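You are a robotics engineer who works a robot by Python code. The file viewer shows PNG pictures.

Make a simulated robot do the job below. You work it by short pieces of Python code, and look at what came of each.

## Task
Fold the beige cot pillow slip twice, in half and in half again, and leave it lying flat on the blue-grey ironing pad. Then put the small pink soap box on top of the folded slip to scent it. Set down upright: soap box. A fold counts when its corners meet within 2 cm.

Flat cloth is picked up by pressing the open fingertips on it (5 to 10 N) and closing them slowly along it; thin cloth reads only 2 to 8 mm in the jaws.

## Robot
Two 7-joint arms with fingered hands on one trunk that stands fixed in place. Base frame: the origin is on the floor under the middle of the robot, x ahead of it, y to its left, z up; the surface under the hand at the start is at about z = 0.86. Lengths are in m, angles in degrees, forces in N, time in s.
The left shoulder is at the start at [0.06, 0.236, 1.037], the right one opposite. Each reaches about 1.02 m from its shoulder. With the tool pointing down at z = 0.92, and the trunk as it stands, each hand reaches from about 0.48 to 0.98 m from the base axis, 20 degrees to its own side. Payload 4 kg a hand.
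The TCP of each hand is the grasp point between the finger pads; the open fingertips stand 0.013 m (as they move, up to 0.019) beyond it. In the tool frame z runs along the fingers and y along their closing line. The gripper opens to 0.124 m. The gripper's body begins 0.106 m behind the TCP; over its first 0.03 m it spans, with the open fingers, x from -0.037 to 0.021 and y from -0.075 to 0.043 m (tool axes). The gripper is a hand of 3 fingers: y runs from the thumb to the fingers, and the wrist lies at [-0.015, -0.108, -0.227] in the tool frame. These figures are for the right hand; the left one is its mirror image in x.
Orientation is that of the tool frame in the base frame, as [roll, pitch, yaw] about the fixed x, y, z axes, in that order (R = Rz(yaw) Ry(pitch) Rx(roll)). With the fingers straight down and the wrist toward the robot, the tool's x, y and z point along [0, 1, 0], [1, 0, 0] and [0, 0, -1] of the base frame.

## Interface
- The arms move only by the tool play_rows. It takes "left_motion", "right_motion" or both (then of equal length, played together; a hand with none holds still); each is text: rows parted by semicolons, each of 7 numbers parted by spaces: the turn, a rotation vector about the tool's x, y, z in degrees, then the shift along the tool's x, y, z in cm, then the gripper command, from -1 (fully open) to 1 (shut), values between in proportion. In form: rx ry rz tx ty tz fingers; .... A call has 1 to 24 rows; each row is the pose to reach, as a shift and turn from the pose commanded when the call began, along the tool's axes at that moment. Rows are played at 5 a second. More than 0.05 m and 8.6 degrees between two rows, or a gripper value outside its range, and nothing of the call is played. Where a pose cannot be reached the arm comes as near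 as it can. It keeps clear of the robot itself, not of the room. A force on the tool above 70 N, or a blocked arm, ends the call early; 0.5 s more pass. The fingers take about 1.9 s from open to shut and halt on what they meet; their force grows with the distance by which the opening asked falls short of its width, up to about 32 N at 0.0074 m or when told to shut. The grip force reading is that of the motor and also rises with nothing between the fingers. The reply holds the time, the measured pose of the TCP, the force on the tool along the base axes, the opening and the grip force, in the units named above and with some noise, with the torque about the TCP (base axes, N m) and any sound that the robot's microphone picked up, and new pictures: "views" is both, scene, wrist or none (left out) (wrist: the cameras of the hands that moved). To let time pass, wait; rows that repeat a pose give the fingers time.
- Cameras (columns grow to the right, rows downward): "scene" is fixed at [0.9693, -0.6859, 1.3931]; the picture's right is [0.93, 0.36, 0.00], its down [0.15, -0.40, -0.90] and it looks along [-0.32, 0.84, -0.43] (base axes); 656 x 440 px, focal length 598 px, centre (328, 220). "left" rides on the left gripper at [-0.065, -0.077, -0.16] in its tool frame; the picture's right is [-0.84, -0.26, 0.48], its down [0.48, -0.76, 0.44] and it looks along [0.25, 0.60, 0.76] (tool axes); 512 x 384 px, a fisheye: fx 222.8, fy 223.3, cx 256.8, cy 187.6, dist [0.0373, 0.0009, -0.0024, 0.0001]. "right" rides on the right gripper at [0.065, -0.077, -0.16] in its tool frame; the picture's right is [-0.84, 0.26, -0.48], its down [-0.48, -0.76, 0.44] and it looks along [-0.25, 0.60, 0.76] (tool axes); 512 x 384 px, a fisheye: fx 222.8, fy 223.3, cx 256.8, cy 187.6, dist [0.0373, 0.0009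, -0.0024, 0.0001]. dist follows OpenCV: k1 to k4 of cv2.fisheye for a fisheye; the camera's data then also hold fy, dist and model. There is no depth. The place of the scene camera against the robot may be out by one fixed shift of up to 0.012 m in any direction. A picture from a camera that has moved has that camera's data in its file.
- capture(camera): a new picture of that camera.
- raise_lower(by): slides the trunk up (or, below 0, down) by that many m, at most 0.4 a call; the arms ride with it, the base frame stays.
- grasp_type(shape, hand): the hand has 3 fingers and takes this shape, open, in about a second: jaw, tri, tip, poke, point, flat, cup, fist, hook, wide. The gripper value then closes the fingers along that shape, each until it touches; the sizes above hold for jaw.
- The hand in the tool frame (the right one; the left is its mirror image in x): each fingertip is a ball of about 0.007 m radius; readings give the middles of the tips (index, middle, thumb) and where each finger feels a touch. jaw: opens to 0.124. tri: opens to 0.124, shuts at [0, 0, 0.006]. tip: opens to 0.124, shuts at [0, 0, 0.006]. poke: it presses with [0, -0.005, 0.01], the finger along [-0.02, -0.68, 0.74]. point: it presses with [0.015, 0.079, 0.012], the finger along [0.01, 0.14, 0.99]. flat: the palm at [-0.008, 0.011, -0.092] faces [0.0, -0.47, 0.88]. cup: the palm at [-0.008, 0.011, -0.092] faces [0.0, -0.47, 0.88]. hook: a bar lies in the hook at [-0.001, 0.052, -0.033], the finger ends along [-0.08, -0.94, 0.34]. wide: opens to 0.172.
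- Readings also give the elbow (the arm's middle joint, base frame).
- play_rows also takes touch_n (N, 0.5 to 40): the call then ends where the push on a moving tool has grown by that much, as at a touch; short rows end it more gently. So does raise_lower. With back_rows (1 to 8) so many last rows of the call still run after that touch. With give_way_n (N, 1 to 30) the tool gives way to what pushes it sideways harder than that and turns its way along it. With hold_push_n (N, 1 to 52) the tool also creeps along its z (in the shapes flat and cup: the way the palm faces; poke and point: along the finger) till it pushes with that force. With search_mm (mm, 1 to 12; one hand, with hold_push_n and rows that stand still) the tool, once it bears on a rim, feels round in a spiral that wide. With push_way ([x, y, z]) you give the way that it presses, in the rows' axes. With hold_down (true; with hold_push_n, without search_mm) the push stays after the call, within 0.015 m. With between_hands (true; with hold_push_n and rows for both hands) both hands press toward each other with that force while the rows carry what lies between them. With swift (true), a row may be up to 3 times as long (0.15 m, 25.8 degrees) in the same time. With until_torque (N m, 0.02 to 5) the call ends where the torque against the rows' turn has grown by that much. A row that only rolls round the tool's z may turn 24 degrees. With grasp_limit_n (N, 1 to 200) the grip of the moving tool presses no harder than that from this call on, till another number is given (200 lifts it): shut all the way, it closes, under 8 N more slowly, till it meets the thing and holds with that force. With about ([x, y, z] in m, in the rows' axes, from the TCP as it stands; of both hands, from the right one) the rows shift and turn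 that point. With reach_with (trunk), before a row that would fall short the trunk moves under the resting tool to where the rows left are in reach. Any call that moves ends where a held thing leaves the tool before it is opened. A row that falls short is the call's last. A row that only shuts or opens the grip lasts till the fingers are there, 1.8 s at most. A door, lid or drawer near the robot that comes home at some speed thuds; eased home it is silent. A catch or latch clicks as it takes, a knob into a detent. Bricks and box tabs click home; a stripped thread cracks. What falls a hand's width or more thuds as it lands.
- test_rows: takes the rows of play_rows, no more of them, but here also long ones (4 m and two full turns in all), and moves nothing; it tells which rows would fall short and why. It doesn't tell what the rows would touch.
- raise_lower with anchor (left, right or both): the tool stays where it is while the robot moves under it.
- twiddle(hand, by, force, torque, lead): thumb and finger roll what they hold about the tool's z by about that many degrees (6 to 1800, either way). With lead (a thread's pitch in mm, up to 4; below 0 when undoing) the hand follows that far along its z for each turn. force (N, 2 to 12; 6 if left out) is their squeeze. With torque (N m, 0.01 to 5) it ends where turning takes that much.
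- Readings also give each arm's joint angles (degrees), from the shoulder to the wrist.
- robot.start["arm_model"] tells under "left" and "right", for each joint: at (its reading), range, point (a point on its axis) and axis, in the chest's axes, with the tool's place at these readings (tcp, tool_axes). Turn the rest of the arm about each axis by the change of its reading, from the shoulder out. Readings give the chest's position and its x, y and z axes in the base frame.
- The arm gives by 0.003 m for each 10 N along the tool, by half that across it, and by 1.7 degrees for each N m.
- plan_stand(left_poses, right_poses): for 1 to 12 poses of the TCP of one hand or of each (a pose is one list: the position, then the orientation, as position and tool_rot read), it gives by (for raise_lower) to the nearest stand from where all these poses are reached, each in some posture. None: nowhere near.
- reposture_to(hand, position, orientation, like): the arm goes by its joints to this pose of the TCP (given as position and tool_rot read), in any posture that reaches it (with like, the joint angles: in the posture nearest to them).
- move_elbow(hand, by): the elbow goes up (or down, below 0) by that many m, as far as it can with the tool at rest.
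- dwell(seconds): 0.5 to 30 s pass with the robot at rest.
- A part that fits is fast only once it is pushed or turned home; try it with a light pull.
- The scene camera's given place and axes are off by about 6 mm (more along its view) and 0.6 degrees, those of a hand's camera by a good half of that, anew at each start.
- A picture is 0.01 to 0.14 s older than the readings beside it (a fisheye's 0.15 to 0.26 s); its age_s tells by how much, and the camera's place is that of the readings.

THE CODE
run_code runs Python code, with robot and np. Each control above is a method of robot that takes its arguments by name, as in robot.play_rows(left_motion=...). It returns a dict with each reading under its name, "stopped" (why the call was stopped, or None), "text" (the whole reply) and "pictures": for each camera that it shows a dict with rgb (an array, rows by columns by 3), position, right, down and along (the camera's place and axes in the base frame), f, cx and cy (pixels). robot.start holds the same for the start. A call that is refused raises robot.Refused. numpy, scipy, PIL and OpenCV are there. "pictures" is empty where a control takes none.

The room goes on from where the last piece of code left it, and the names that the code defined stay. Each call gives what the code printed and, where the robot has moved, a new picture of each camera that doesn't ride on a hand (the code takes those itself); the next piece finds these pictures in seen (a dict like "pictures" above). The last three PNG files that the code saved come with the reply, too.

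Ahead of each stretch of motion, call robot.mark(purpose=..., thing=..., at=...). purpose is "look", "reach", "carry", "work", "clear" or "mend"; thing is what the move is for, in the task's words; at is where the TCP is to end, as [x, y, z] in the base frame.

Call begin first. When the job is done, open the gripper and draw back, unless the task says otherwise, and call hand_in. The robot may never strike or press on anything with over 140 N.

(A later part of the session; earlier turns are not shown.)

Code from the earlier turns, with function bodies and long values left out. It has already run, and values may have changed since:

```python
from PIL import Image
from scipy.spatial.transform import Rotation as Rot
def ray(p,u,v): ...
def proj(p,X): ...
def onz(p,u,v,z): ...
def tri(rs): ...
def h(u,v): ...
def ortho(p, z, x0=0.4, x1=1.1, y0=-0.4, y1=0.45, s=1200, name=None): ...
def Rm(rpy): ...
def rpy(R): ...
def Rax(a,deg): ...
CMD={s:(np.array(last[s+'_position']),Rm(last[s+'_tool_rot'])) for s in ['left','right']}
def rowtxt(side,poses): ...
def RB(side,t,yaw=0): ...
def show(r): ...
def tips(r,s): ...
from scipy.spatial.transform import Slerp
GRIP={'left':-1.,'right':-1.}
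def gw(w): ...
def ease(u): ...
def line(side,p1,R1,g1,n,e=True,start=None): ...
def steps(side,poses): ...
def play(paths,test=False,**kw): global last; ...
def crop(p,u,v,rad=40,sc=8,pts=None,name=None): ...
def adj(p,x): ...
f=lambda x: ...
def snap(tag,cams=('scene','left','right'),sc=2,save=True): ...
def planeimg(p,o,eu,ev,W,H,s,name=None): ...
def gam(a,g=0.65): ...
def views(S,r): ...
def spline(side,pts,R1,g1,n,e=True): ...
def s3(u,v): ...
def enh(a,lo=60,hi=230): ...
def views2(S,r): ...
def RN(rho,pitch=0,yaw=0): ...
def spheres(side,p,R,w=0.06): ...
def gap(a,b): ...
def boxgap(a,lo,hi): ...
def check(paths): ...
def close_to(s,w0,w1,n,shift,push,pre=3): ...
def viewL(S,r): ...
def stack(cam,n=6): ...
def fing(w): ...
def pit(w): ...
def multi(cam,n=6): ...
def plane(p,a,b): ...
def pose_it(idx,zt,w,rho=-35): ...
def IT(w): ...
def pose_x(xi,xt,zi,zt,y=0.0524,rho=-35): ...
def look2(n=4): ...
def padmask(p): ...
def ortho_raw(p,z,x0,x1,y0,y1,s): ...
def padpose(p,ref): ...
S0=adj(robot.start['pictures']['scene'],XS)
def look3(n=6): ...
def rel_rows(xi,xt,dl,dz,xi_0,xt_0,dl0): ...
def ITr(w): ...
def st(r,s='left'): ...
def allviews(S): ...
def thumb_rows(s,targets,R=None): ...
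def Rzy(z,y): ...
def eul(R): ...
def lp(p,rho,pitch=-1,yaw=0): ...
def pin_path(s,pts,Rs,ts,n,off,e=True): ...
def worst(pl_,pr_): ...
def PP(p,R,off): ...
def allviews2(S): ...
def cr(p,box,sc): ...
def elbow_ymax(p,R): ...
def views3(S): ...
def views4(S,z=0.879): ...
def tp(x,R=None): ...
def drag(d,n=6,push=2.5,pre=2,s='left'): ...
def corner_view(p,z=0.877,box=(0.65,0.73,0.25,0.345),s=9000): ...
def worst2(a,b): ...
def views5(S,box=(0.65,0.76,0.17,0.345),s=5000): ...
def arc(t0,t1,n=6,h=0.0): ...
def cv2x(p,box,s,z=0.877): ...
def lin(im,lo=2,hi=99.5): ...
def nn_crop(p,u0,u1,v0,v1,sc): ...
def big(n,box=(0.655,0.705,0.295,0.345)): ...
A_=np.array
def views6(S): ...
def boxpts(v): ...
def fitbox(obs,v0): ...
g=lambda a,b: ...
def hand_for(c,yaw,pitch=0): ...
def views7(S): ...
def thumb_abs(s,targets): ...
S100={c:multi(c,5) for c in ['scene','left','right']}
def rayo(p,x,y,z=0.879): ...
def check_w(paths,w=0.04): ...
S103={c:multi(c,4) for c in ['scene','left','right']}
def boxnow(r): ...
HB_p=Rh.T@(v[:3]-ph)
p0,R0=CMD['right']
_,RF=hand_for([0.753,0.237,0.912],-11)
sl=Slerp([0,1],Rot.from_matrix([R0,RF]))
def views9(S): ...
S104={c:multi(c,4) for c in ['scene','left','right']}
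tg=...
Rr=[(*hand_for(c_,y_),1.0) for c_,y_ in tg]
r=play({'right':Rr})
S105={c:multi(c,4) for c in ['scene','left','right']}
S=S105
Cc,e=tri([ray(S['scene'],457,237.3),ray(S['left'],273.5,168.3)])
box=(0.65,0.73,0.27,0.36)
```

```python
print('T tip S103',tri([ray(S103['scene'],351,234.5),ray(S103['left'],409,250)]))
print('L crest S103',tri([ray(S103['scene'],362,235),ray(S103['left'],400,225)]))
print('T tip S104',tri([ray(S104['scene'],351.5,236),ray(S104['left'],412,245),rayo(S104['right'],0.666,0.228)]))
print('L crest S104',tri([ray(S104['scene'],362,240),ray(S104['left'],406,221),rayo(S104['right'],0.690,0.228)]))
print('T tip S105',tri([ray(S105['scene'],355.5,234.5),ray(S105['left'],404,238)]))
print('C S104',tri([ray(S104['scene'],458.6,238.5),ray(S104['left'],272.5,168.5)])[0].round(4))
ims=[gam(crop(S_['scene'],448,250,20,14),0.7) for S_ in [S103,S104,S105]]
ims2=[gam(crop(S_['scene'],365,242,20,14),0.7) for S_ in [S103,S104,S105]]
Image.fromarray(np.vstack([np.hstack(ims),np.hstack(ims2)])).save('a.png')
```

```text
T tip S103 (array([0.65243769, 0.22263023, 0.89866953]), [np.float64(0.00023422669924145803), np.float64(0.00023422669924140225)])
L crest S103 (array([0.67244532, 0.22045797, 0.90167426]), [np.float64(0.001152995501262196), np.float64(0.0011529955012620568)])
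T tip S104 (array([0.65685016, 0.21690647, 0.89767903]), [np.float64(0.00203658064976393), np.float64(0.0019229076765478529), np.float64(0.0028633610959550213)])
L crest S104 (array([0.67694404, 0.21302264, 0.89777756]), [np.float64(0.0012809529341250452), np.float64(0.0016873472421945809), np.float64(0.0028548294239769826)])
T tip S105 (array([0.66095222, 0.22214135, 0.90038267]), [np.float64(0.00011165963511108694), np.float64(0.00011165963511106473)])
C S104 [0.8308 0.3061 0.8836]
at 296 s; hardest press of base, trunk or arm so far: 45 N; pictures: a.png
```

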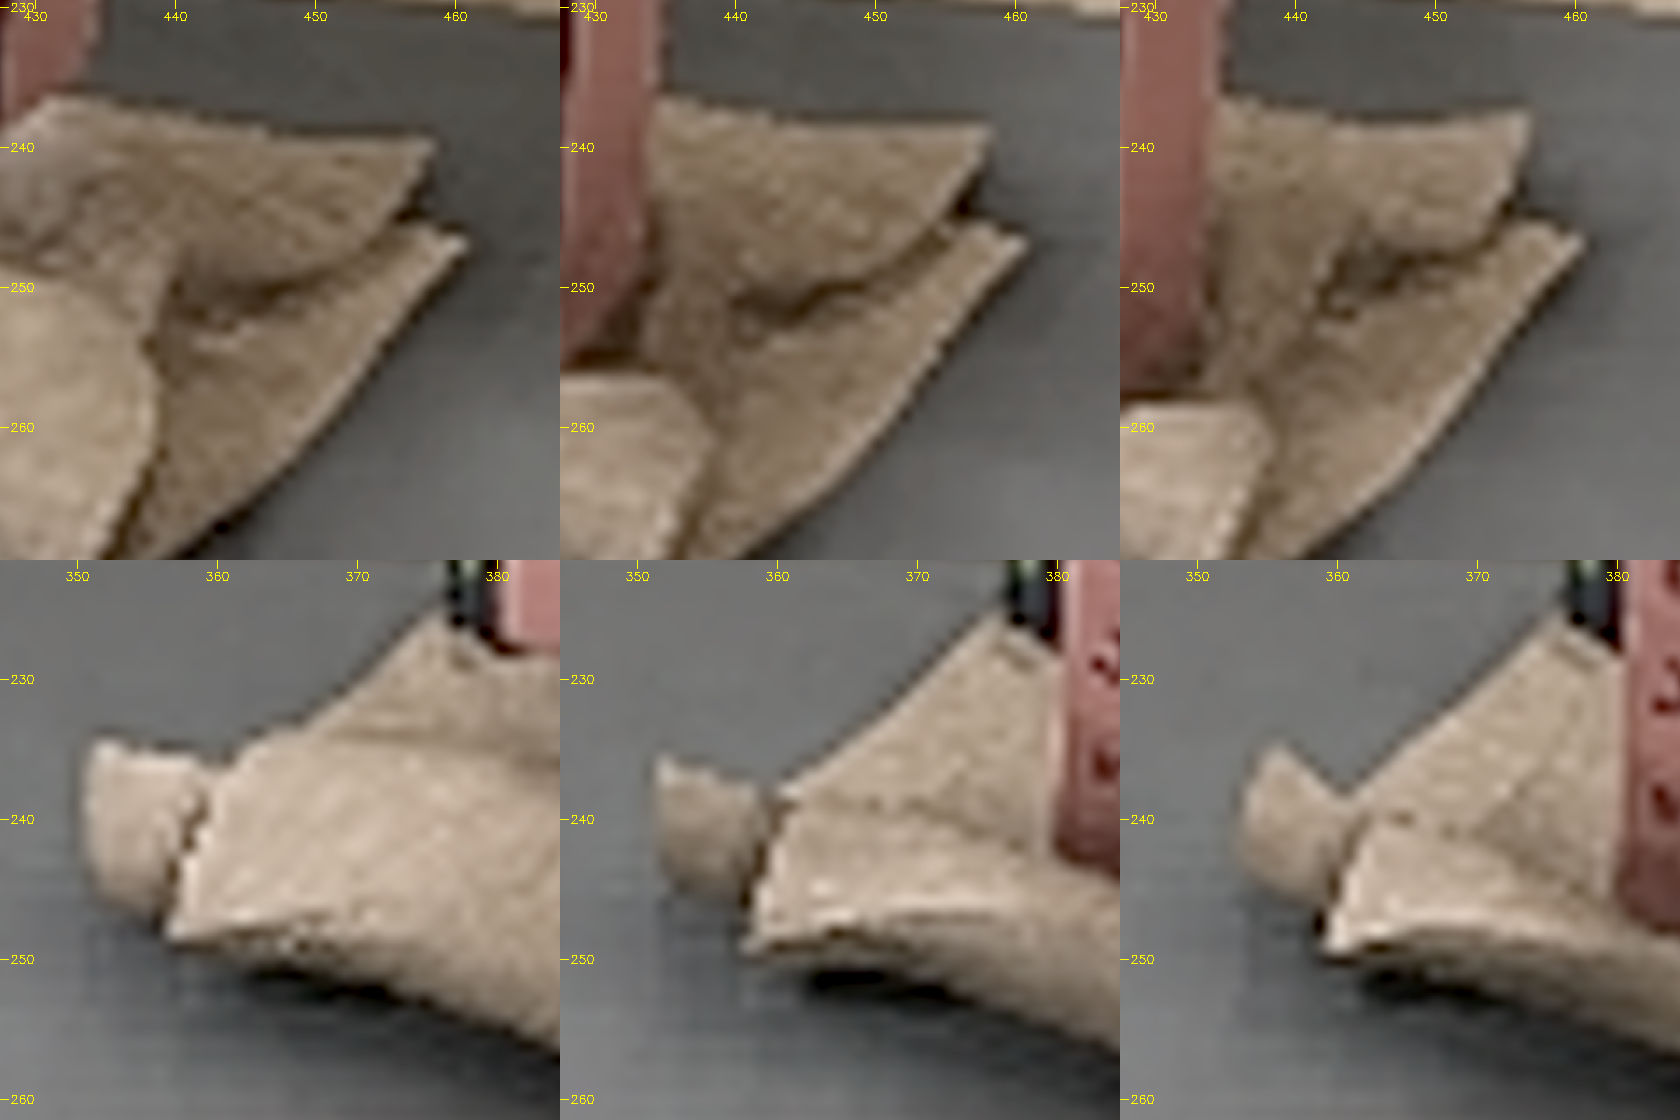

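```python
tg=[([0.753,0.2345,0.911],-13.7),([0.753,0.235,0.919],-13),([0.752,0.2365,0.929],-12),([0.749,0.243,0.9345],-10.5),([0.745,0.251,0.9345],-9),([0.742,0.256,0.933],-8)]
Rr=[(*hand_for(c_,y_),1.0) for c_,y_ in tg]
pL,RL=CMD['left']
L=[(pL+A_([0.004,0,0])*k,RL,GRIP['left']) for k in [0,0.1,0.4,0.7,1,1]]
check_w({'right':Rr,'left':L})
robot.mark(purpose='mend',thing='soap box',at=[float(x) for x in Rr[-1][0]])
r=play({'right':Rr,'left':L}); st(r,'right'); st(r,'left'); print(np.round(boxnow(r),4))
S106={c:multi(c,4) for c in ['scene','left','right']}; views9(S106)
```

```text
hands [0.038 0.04  0.038 0.03  0.022 0.016]
right {'soap': np.float64(0.075), 'iron': np.float64(0.257), 'handle': np.float64(0.264)} top(body) 0.055
left {'soap': np.float64(0.213), 'iron': np.float64(0.443), 'handle': np.float64(0.476)} top(body) 0.029
right idx [0.7343 0.2795 0.9433] thb [0.7434 0.2343 0.9312] w 0.0352 F [0.6, -0.4, -1.0] tq [-0.03, 0.0, 0.01] grip 11.5 touch [[0.008, 0.0215, 0.0046], [-0.0093, 0.0216, 0.0041], [0.0031, -0.0048, -0.0147]] | None
  pos [0.7386, 0.2523, 0.9452] [163.3, 25.1, 173.5] cmd [0.7381 0.2514 0.9458]
left idx [0.7445 0.3246 0.9051] thb [0.6843 0.3176 0.8808] w 0.0489 F [-0.4, 0.0, 2.2] tq [0.02, 0.05, 0.0] grip 0.0 touch None | None
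  pos [0.7127, 0.3216, 0.8988] [159.8, 7.6, 92.9] cmd [0.7141 0.3214 0.8985]
[ 0.7425  0.2569  0.9323 -0.0398  0.0286 -7.7752]
at 297 s; hardest press of base, trunk or arm so far: 45 N; pictures: scene, o.png, a.png, b.png
```

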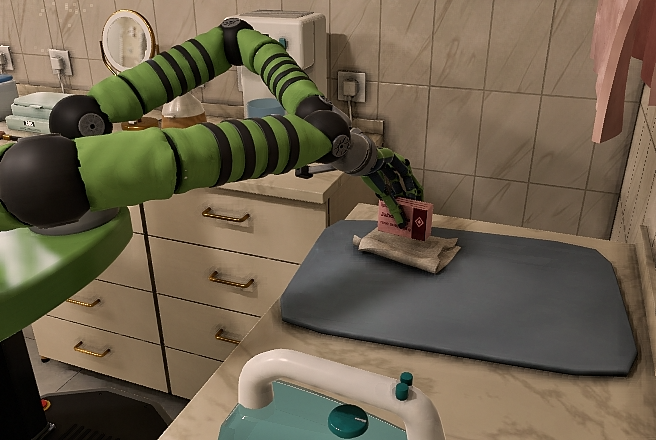

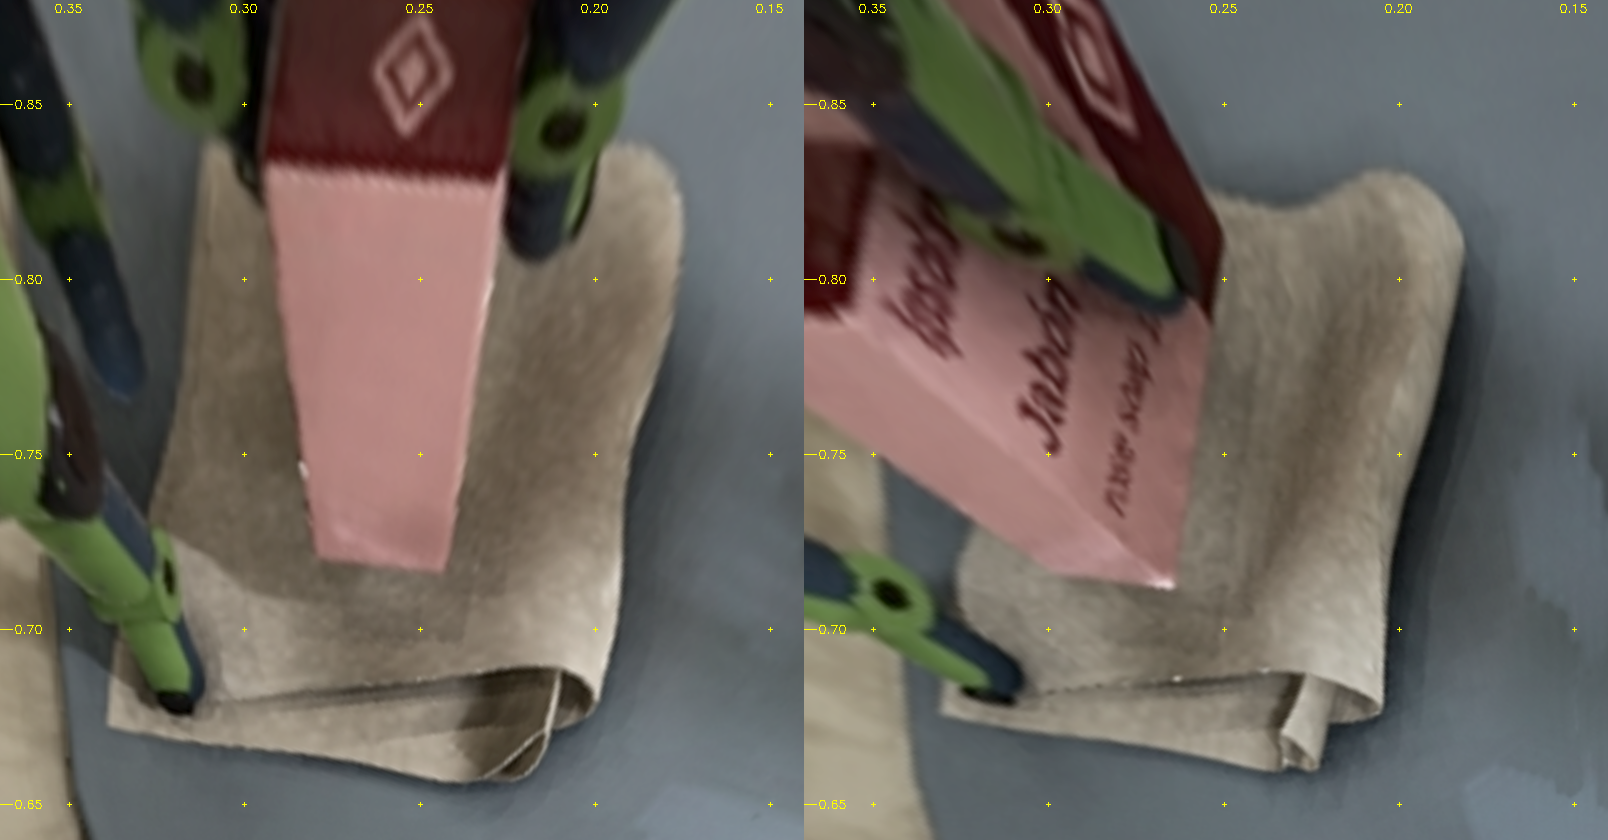

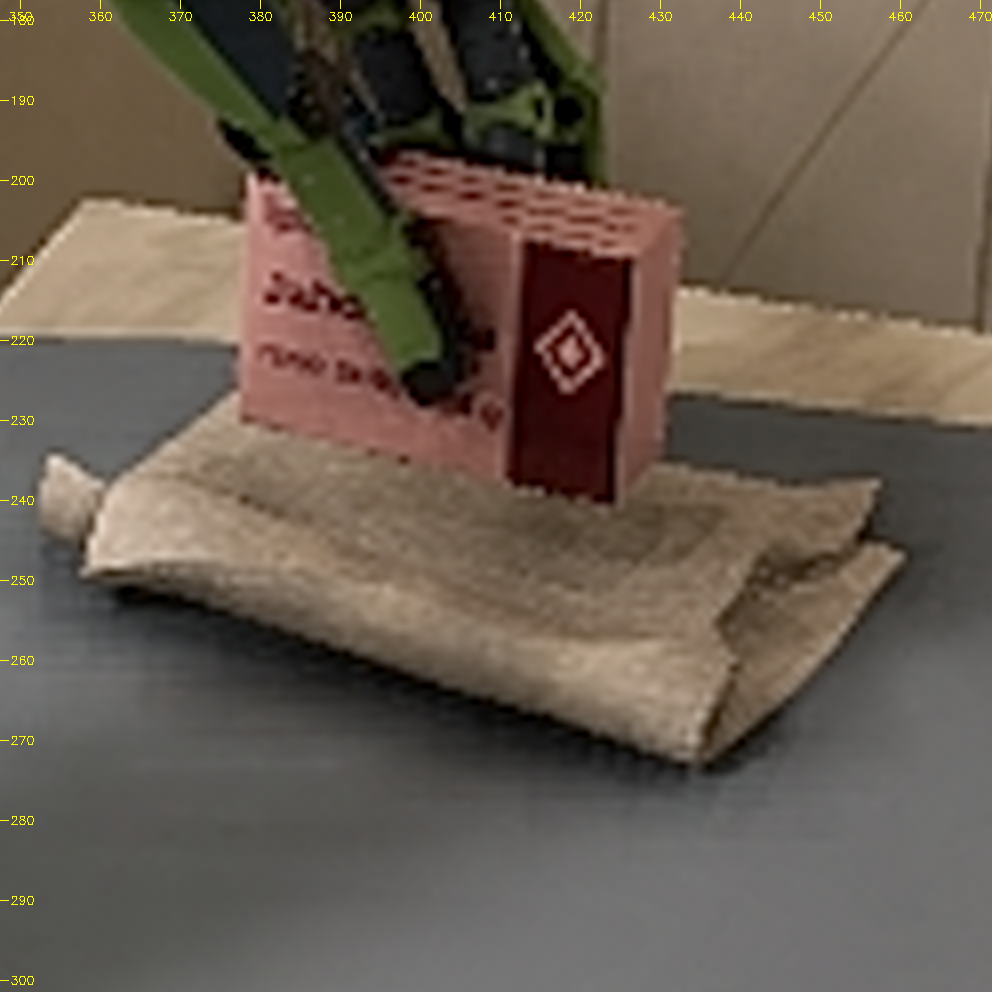

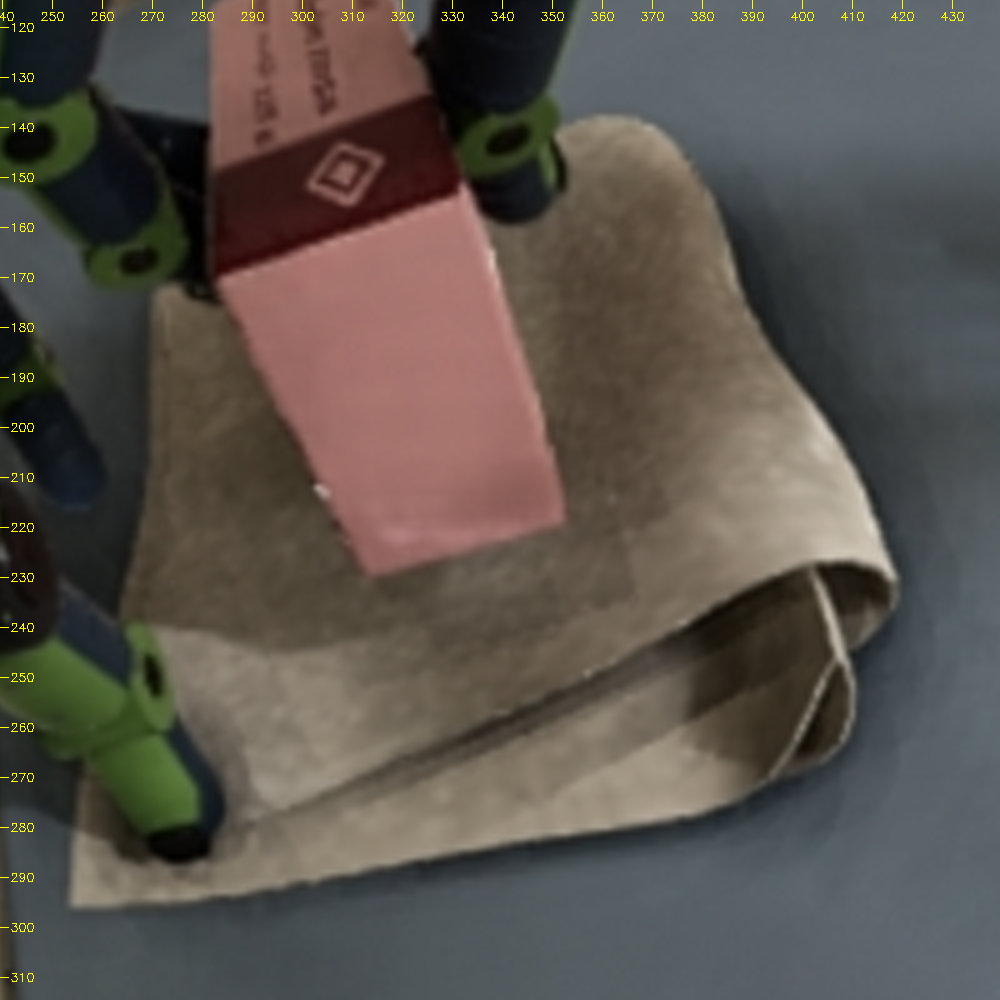

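```python
S=S106
Cc,e=tri([ray(S['scene'],457.6,237.2),ray(S['left'],270,172)]); print('C',Cc.round(4),np.round(e,4))
print('T tip',tri([ray(S['scene'],353.5,234.3),ray(S['left'],407,246)]))
tg=[([0.750,0.257,0.9315],-6),([0.757,0.257,0.927],-3.5),([0.759,0.2555,0.920],-3.5),([0.760,0.253,0.9145],-5),([0.761,0.250,0.9115],-7),([0.762,0.247,0.9102],-9),([0.7625,0.2455,0.9098],-10),([0.7625,0.2455,0.9098],-10),([0.7625,0.2455,0.9098],-10)]
Rr=[(*hand_for(c_,y_),1.0) for c_,y_ in tg]
check_w({'right':Rr},0.036)
play({'right':Rr},test=True);
```

```text
C [0.8286 0.3089 0.8849] [0.0015 0.0015]
T tip (array([0.65837843, 0.22149238, 0.9009874 ]), [np.float64(0.0010873690328647527), np.float64(0.0010873690328649728)])
hands [0.02  0.024 0.027 0.027 0.027 0.029 0.03  0.03  0.03 ]
right {'soap': np.float64(0.081), 'iron': np.float64(0.26), 'handle': np.float64(0.267)} top(body) 0.055
{'right': (np.float64(0.0085), np.float64(2.5))}
every row is in reach
right fingertips at the last pose, as now bent (base frame): [[0.755, 0.269, 0.92], [0.769, 0.267, 0.929], [0.762, 0.223, 0.909]]
at 297 s; hardest press of base, trunk or arm so far: 45 N; pictures: scene
```

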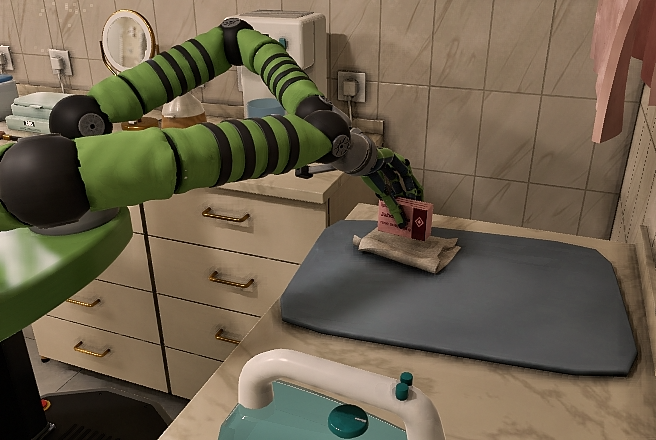

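```python
robot.mark(purpose='carry',thing='soap box',at=[float(x) for x in Rr[-1][0]])
r=play({'right':Rr}); st(r,'right'); st(r,'left'); print(r.get('right_mean force')); print(np.round(boxnow(r),4))
S107={c:multi(c,4) for c in ['scene','left','right']}; views9(S107)
```

```text
right idx [0.7549 0.2679 0.9208] thb [0.7623 0.2225 0.9087] w 0.0352 F [0.9, 0.7, -1.1] tq [0.02, -0.01, -0.01] grip 11.6 touch [[0.0072, 0.0218, 0.0039], [-0.0086, 0.0228, 0.0036], [0.0035, -0.0045, -0.0153]] | None
  pos [0.7582, 0.2406, 0.9227] [163.1, 25.2, 171.3] cmd [0.7584 0.241  0.9226]
left idx [0.7445 0.3245 0.9051] thb [0.6843 0.3175 0.8808] w 0.0489 F [0.0, 0.2, 1.1] tq [-0.03, 0.1, 0.01] grip 0.0 touch None | None
  pos [0.7127, 0.3215, 0.8988] [159.8, 7.6, 92.9] cmd [0.7141 0.3214 0.8985]
[0.13, 0.43, -1.01]
[ 0.7623  0.2451  0.9099  0.1433 -0.0675 -9.8903]
at 299 s; hardest press of base, trunk or arm so far: 45 N; pictures: scene, o.png, a.png, b.png
```

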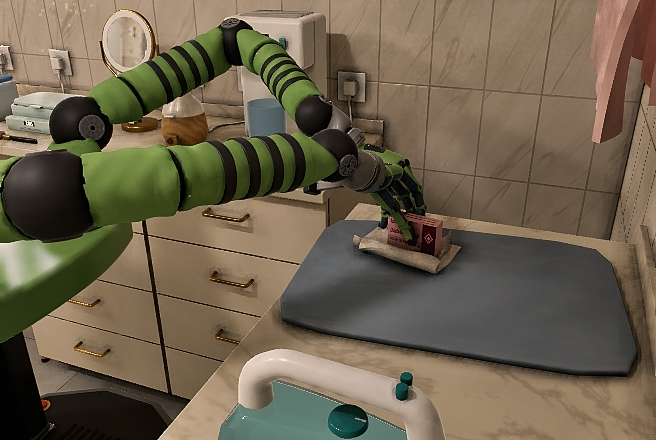

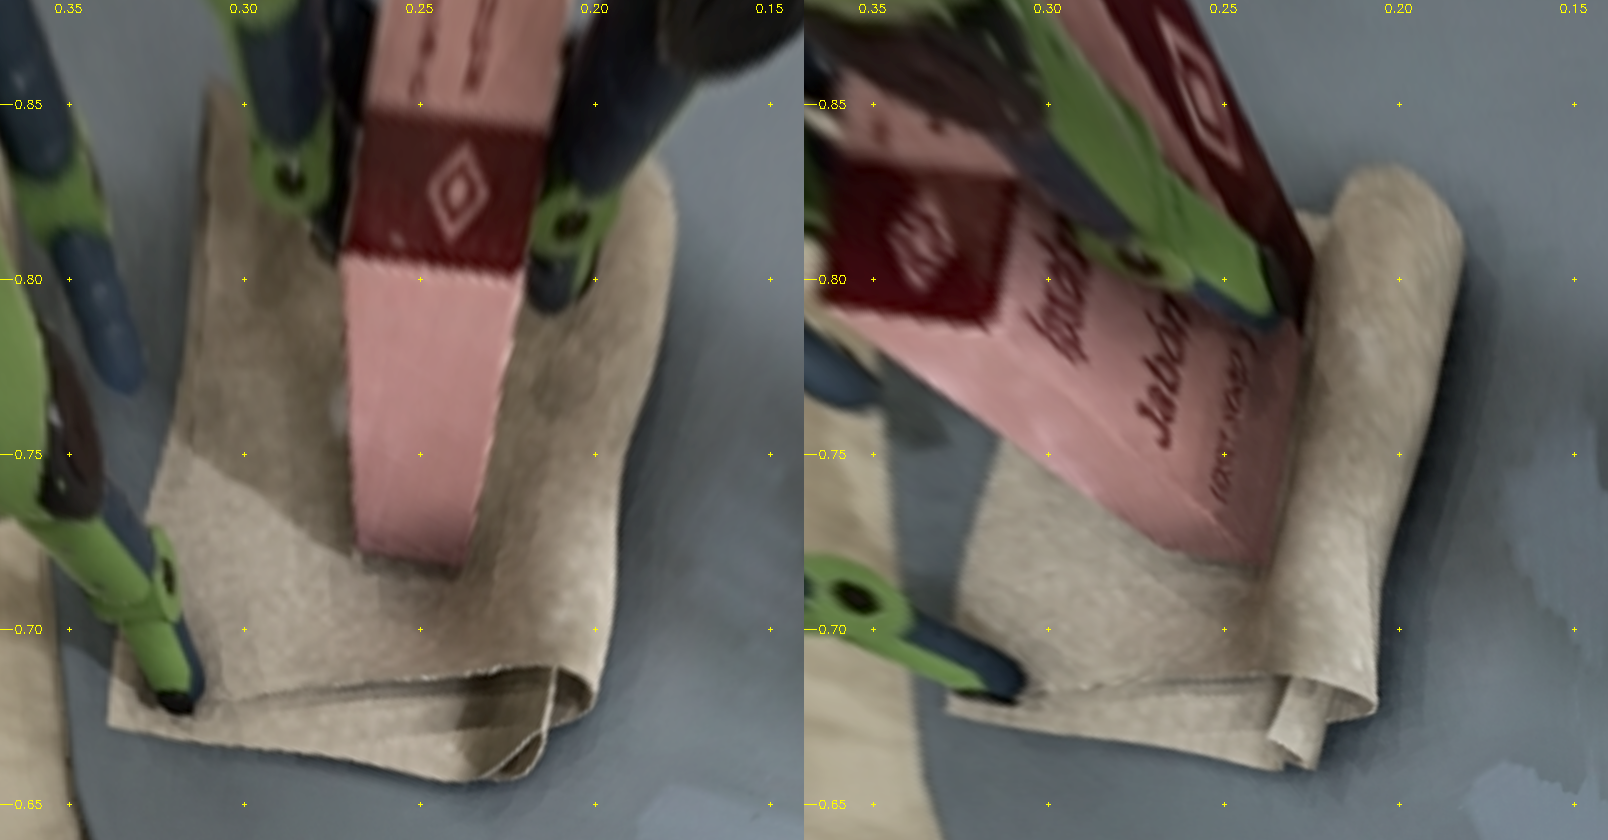

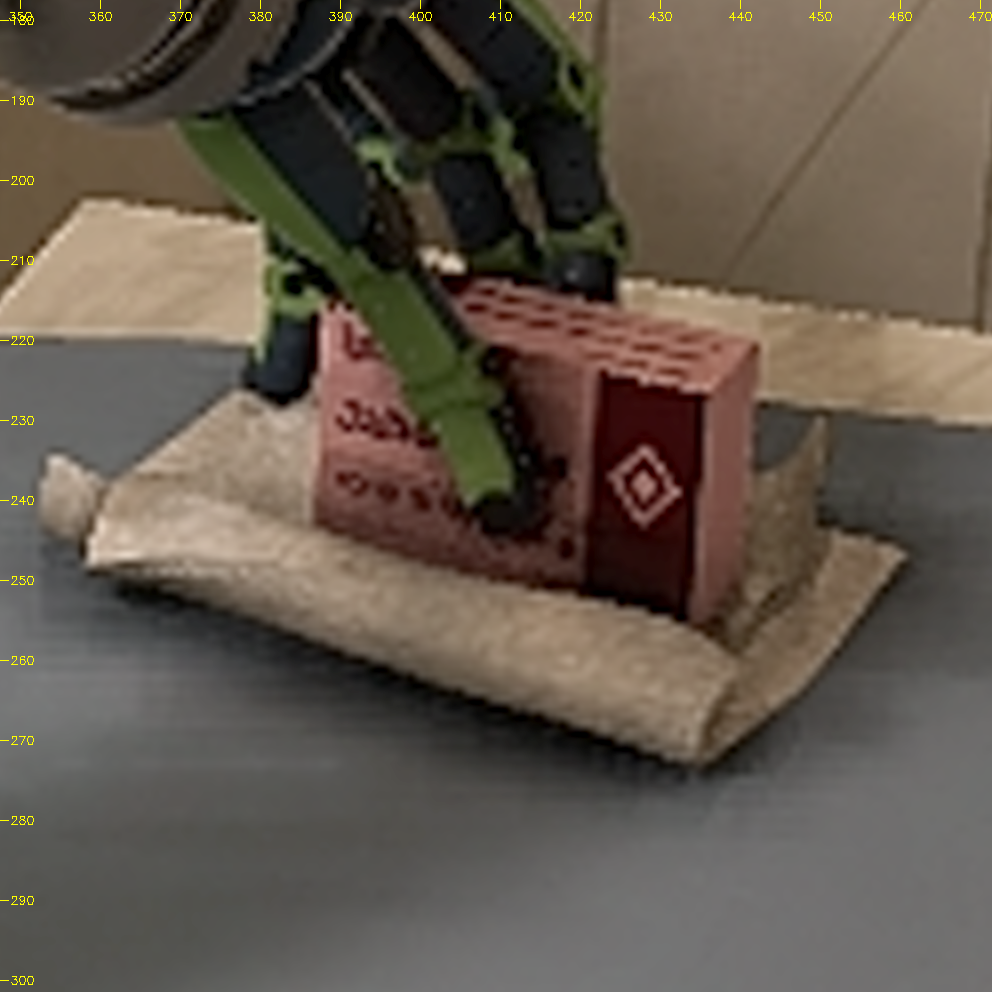

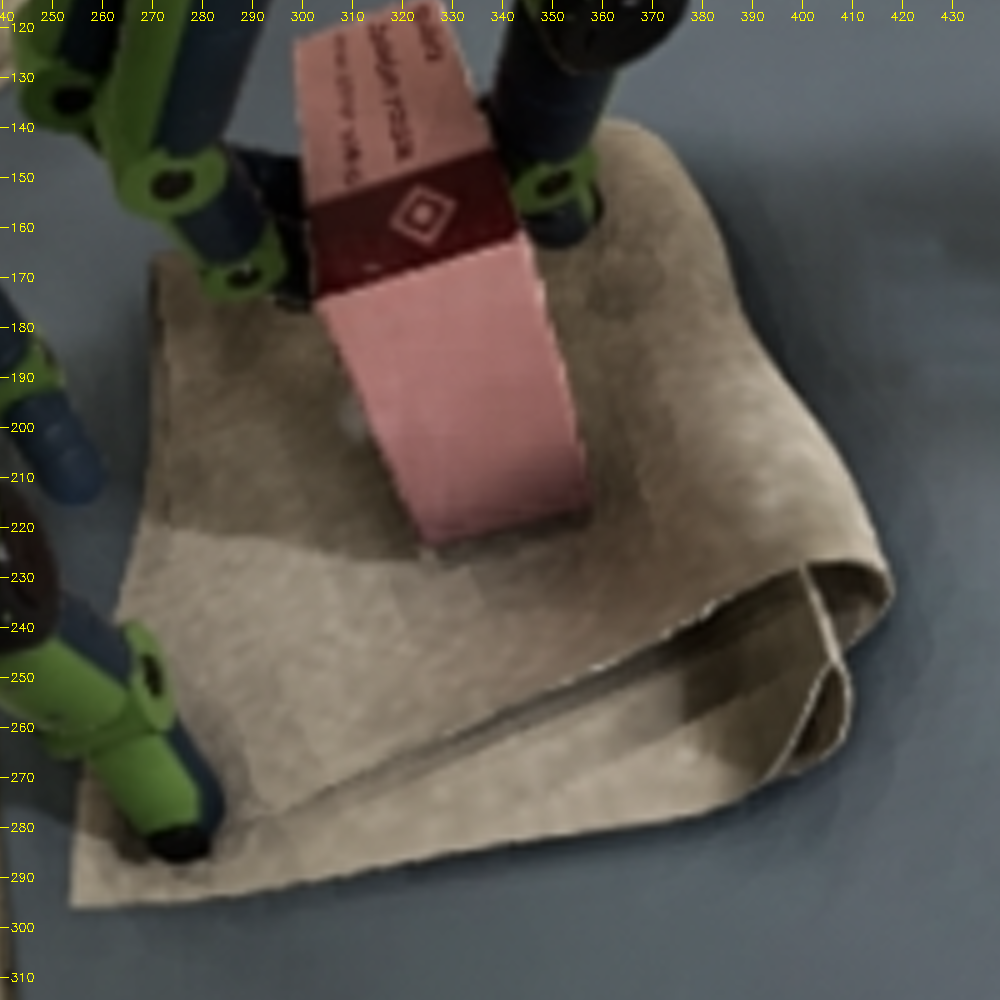

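```python
S=S107
print('C',tri([ray(S['scene'],450.3,229.5),ray(S['left'],270,165.5)]))
box=(0.65,0.73,0.27,0.36)
Image.fromarray(np.hstack([corner_view(S['left'],0.878,box,8500),corner_view(S['right'],0.878,box,8500)])).save('b.png')
L=thumb_abs('left',[(0.6843,0.3175,0.886),(0.681,0.314,0.889),(0.676,0.308,0.887),(0.674,0.306,0.883),(0.674,0.306,0.881)])
check({'left':L,'right':[(CMD['right'][0],CMD['right'][1],gw(0.036))]*5})
print([round(float(elbow_ymax(p,R)),3) for p,R,_ in L])
```

```text
C (array([0.81517099, 0.30286976, 0.90124617]), [np.float64(0.0016453979128909046), np.float64(0.0016453979128909627)])
hands [0.029 0.025 0.019 0.018 0.019]
left {'soap': np.float64(0.21), 'iron': np.float64(0.434), 'handle': np.float64(0.467)} top(body) 0.028
right {'soap': np.float64(0.081), 'iron': np.float64(0.26), 'handle': np.float64(0.267)} top(body) 0.055
[0.59, 0.59, 0.59, 0.59, 0.59]
at 299 s; hardest press of base, trunk or arm so far: 45 N; pictures: b.png
```

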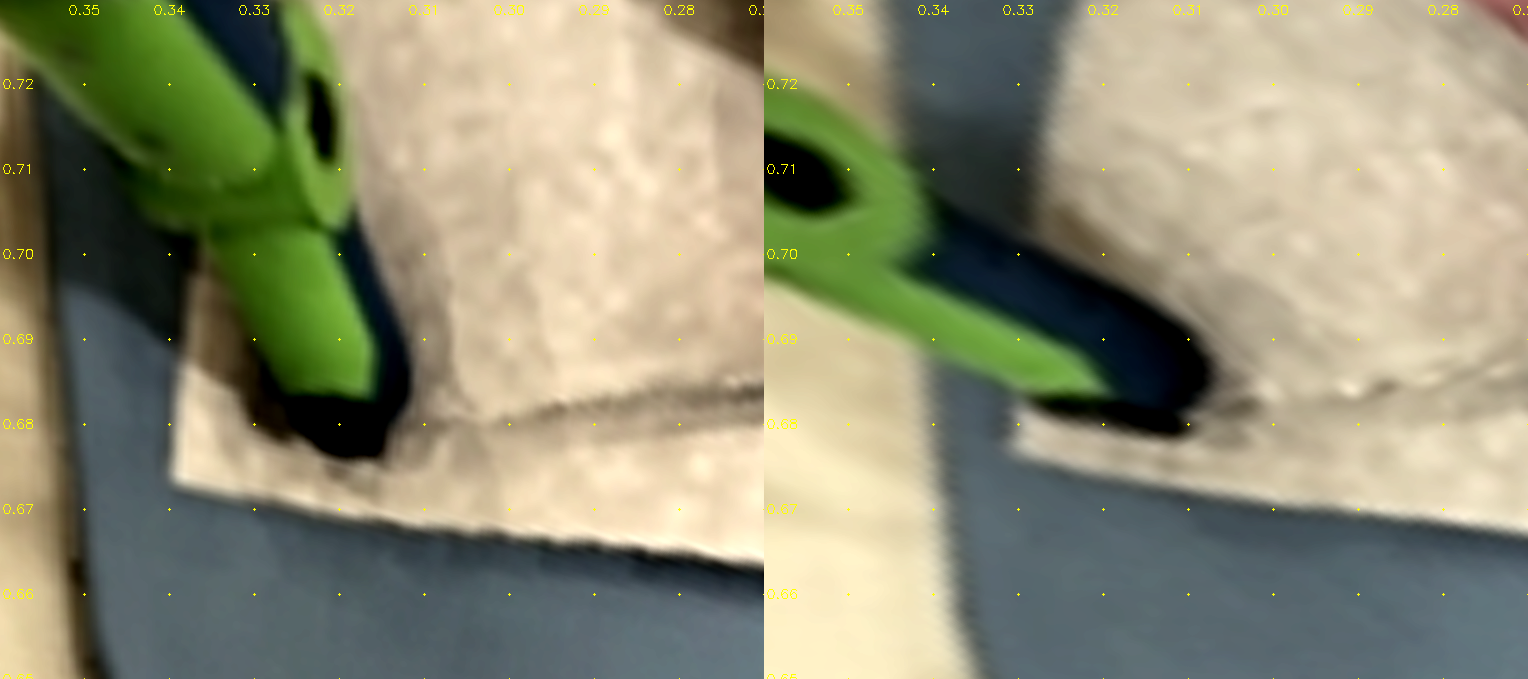

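```python
L=thumb_abs('left',[(0.6843,0.3175,0.886),(0.681,0.314,0.889),(0.675,0.307,0.887),(0.6732,0.305,0.883),(0.6732,0.305,0.8805)])
robot.mark(purpose='mend',thing='pillow slip',at=[float(x) for x in L[-1][0]])
r=play({'left':L}); st(r,'left'); st(r,'right')
def views10(S):
    box=(0.65,0.73,0.27,0.36)
    Image.fromarray(np.hstack([corner_view(S['left'],0.878,box,8500),corner_view(S['right'],0.878,box,8500)])).save('b.png')
    a=ortho(S['left'],0.879,0.64,0.88,0.14,0.37,3500); b=ortho(S['right'],0.879,0.64,0.88,0.14,0.37,3500)
    Image.fromarray(gam(np.hstack([a,b]),0.8)).save('o.png')
    Image.fromarray(gam(crop(S['scene'],410,240,62,8),0.8)).save('a.png')
S108={c:multi(c,4) for c in ['scene','left','right']}; views10(S108)
```

```text
left idx [0.7325 0.3137 0.9052] thb [0.6722 0.3058 0.8813] w 0.0492 F [-0.4, -0.6, 1.6] tq [0.01, 0.05, 0.01] grip 0.0 touch None | None
  pos [0.7007, 0.3107, 0.8989] [159.8, 7.6, 92.9] cmd [0.7016 0.309  0.8985]
right idx [0.7549 0.268  0.9209] thb [0.7623 0.2226 0.9088] w 0.0353 F [0.0, -0.2, -0.7] tq [0.01, -0.01, -0.01] grip 12.4 touch [[0.0078, 0.0222, 0.0041], [-0.0094, 0.0219, 0.0032], [0.0035, -0.0049, -0.0161]] | None
  pos [0.7582, 0.2407, 0.9228] [163.1, 25.2, 171.3] cmd [0.7584 0.241  0.9226]
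at 301 s; hardest press of base, trunk or arm so far: 45 N; pictures: scene, b.png, o.png, a.png
```

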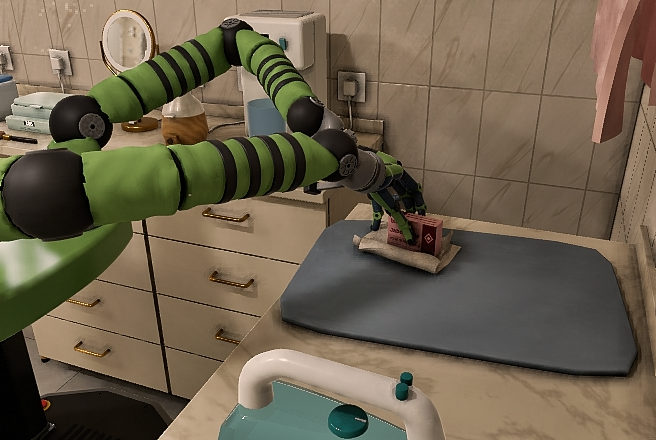

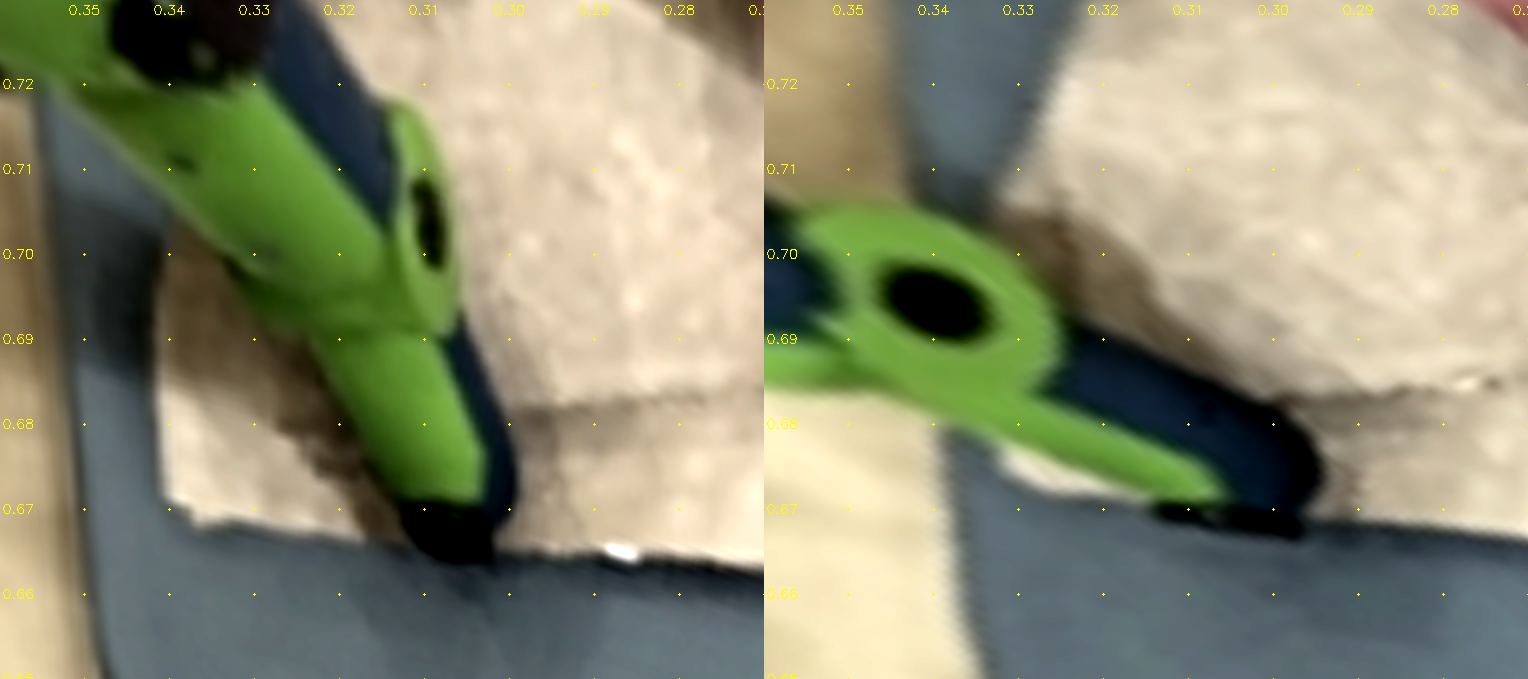

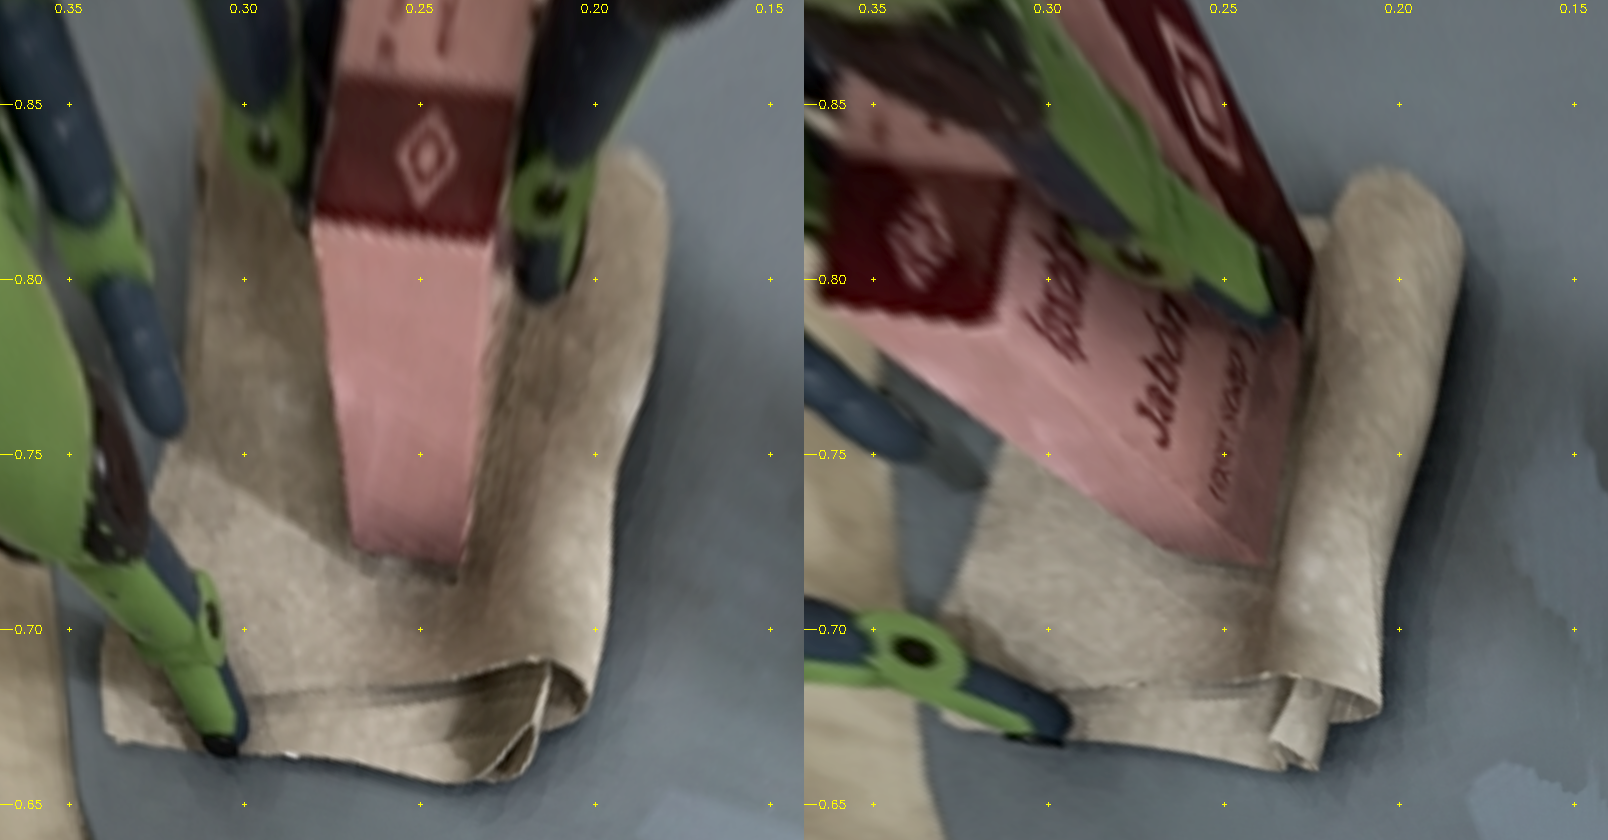

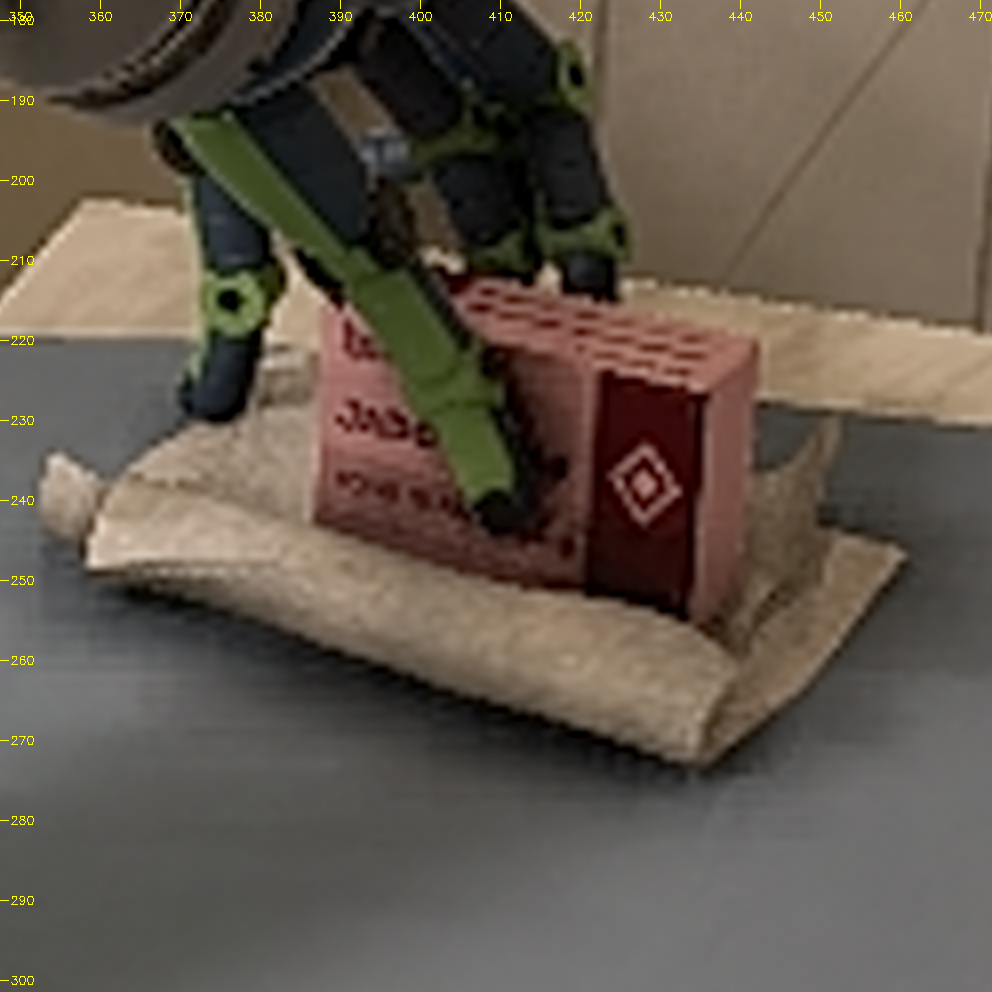

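```python
CMD['left']=(A_(r['left_position']),Rm(r['left_tool_rot']))
p0,R0=CMD['left']
d=A_([-0.0075,0.0,0])
L=[(p0+d*k,R0,GRIP['left']) for k in [0,0,0.15,0.35,0.6,0.85,1,1]]
robot.mark(purpose='mend',thing='pillow slip',at=[float(x) for x in L[-1][0]])
r=play({'left':L},hold_push_n=2.0,push_way=list(map(float,R0.T@A_([0,0,-1.])))); st(r,'left'); st(r,'right')
S109={c:multi(c,4) for c in ['scene','left','right']}; views10(S109)
```

```text
left idx [0.7235 0.3135 0.903 ] thb [0.6617 0.306  0.8786] w 0.0503 F [-0.7, 0.0, 0.3] tq [-0.01, 0.03, 0.01] grip 0.0 touch None | None
  pos [0.6917, 0.3105, 0.8967] [159.8, 7.6, 92.9] cmd [0.6917 0.3105 0.8967]
right idx [0.7549 0.2679 0.921 ] thb [0.7623 0.2225 0.9089] w 0.0353 F [-0.3, 0.5, -1.0] tq [-0.02, -0.01, -0.01] grip 12.3 touch [[0.0076, 0.0225, 0.0043], [-0.0082, 0.0222, 0.0034], [0.0027, -0.0051, -0.0144]] | None
  pos [0.7582, 0.2406, 0.9229] [163.1, 25.2, 171.3] cmd [0.7584 0.241  0.9226]
at 303 s; hardest press of base, trunk or arm so far: 45 N; pictures: scene, b.png, o.png, a.png
```

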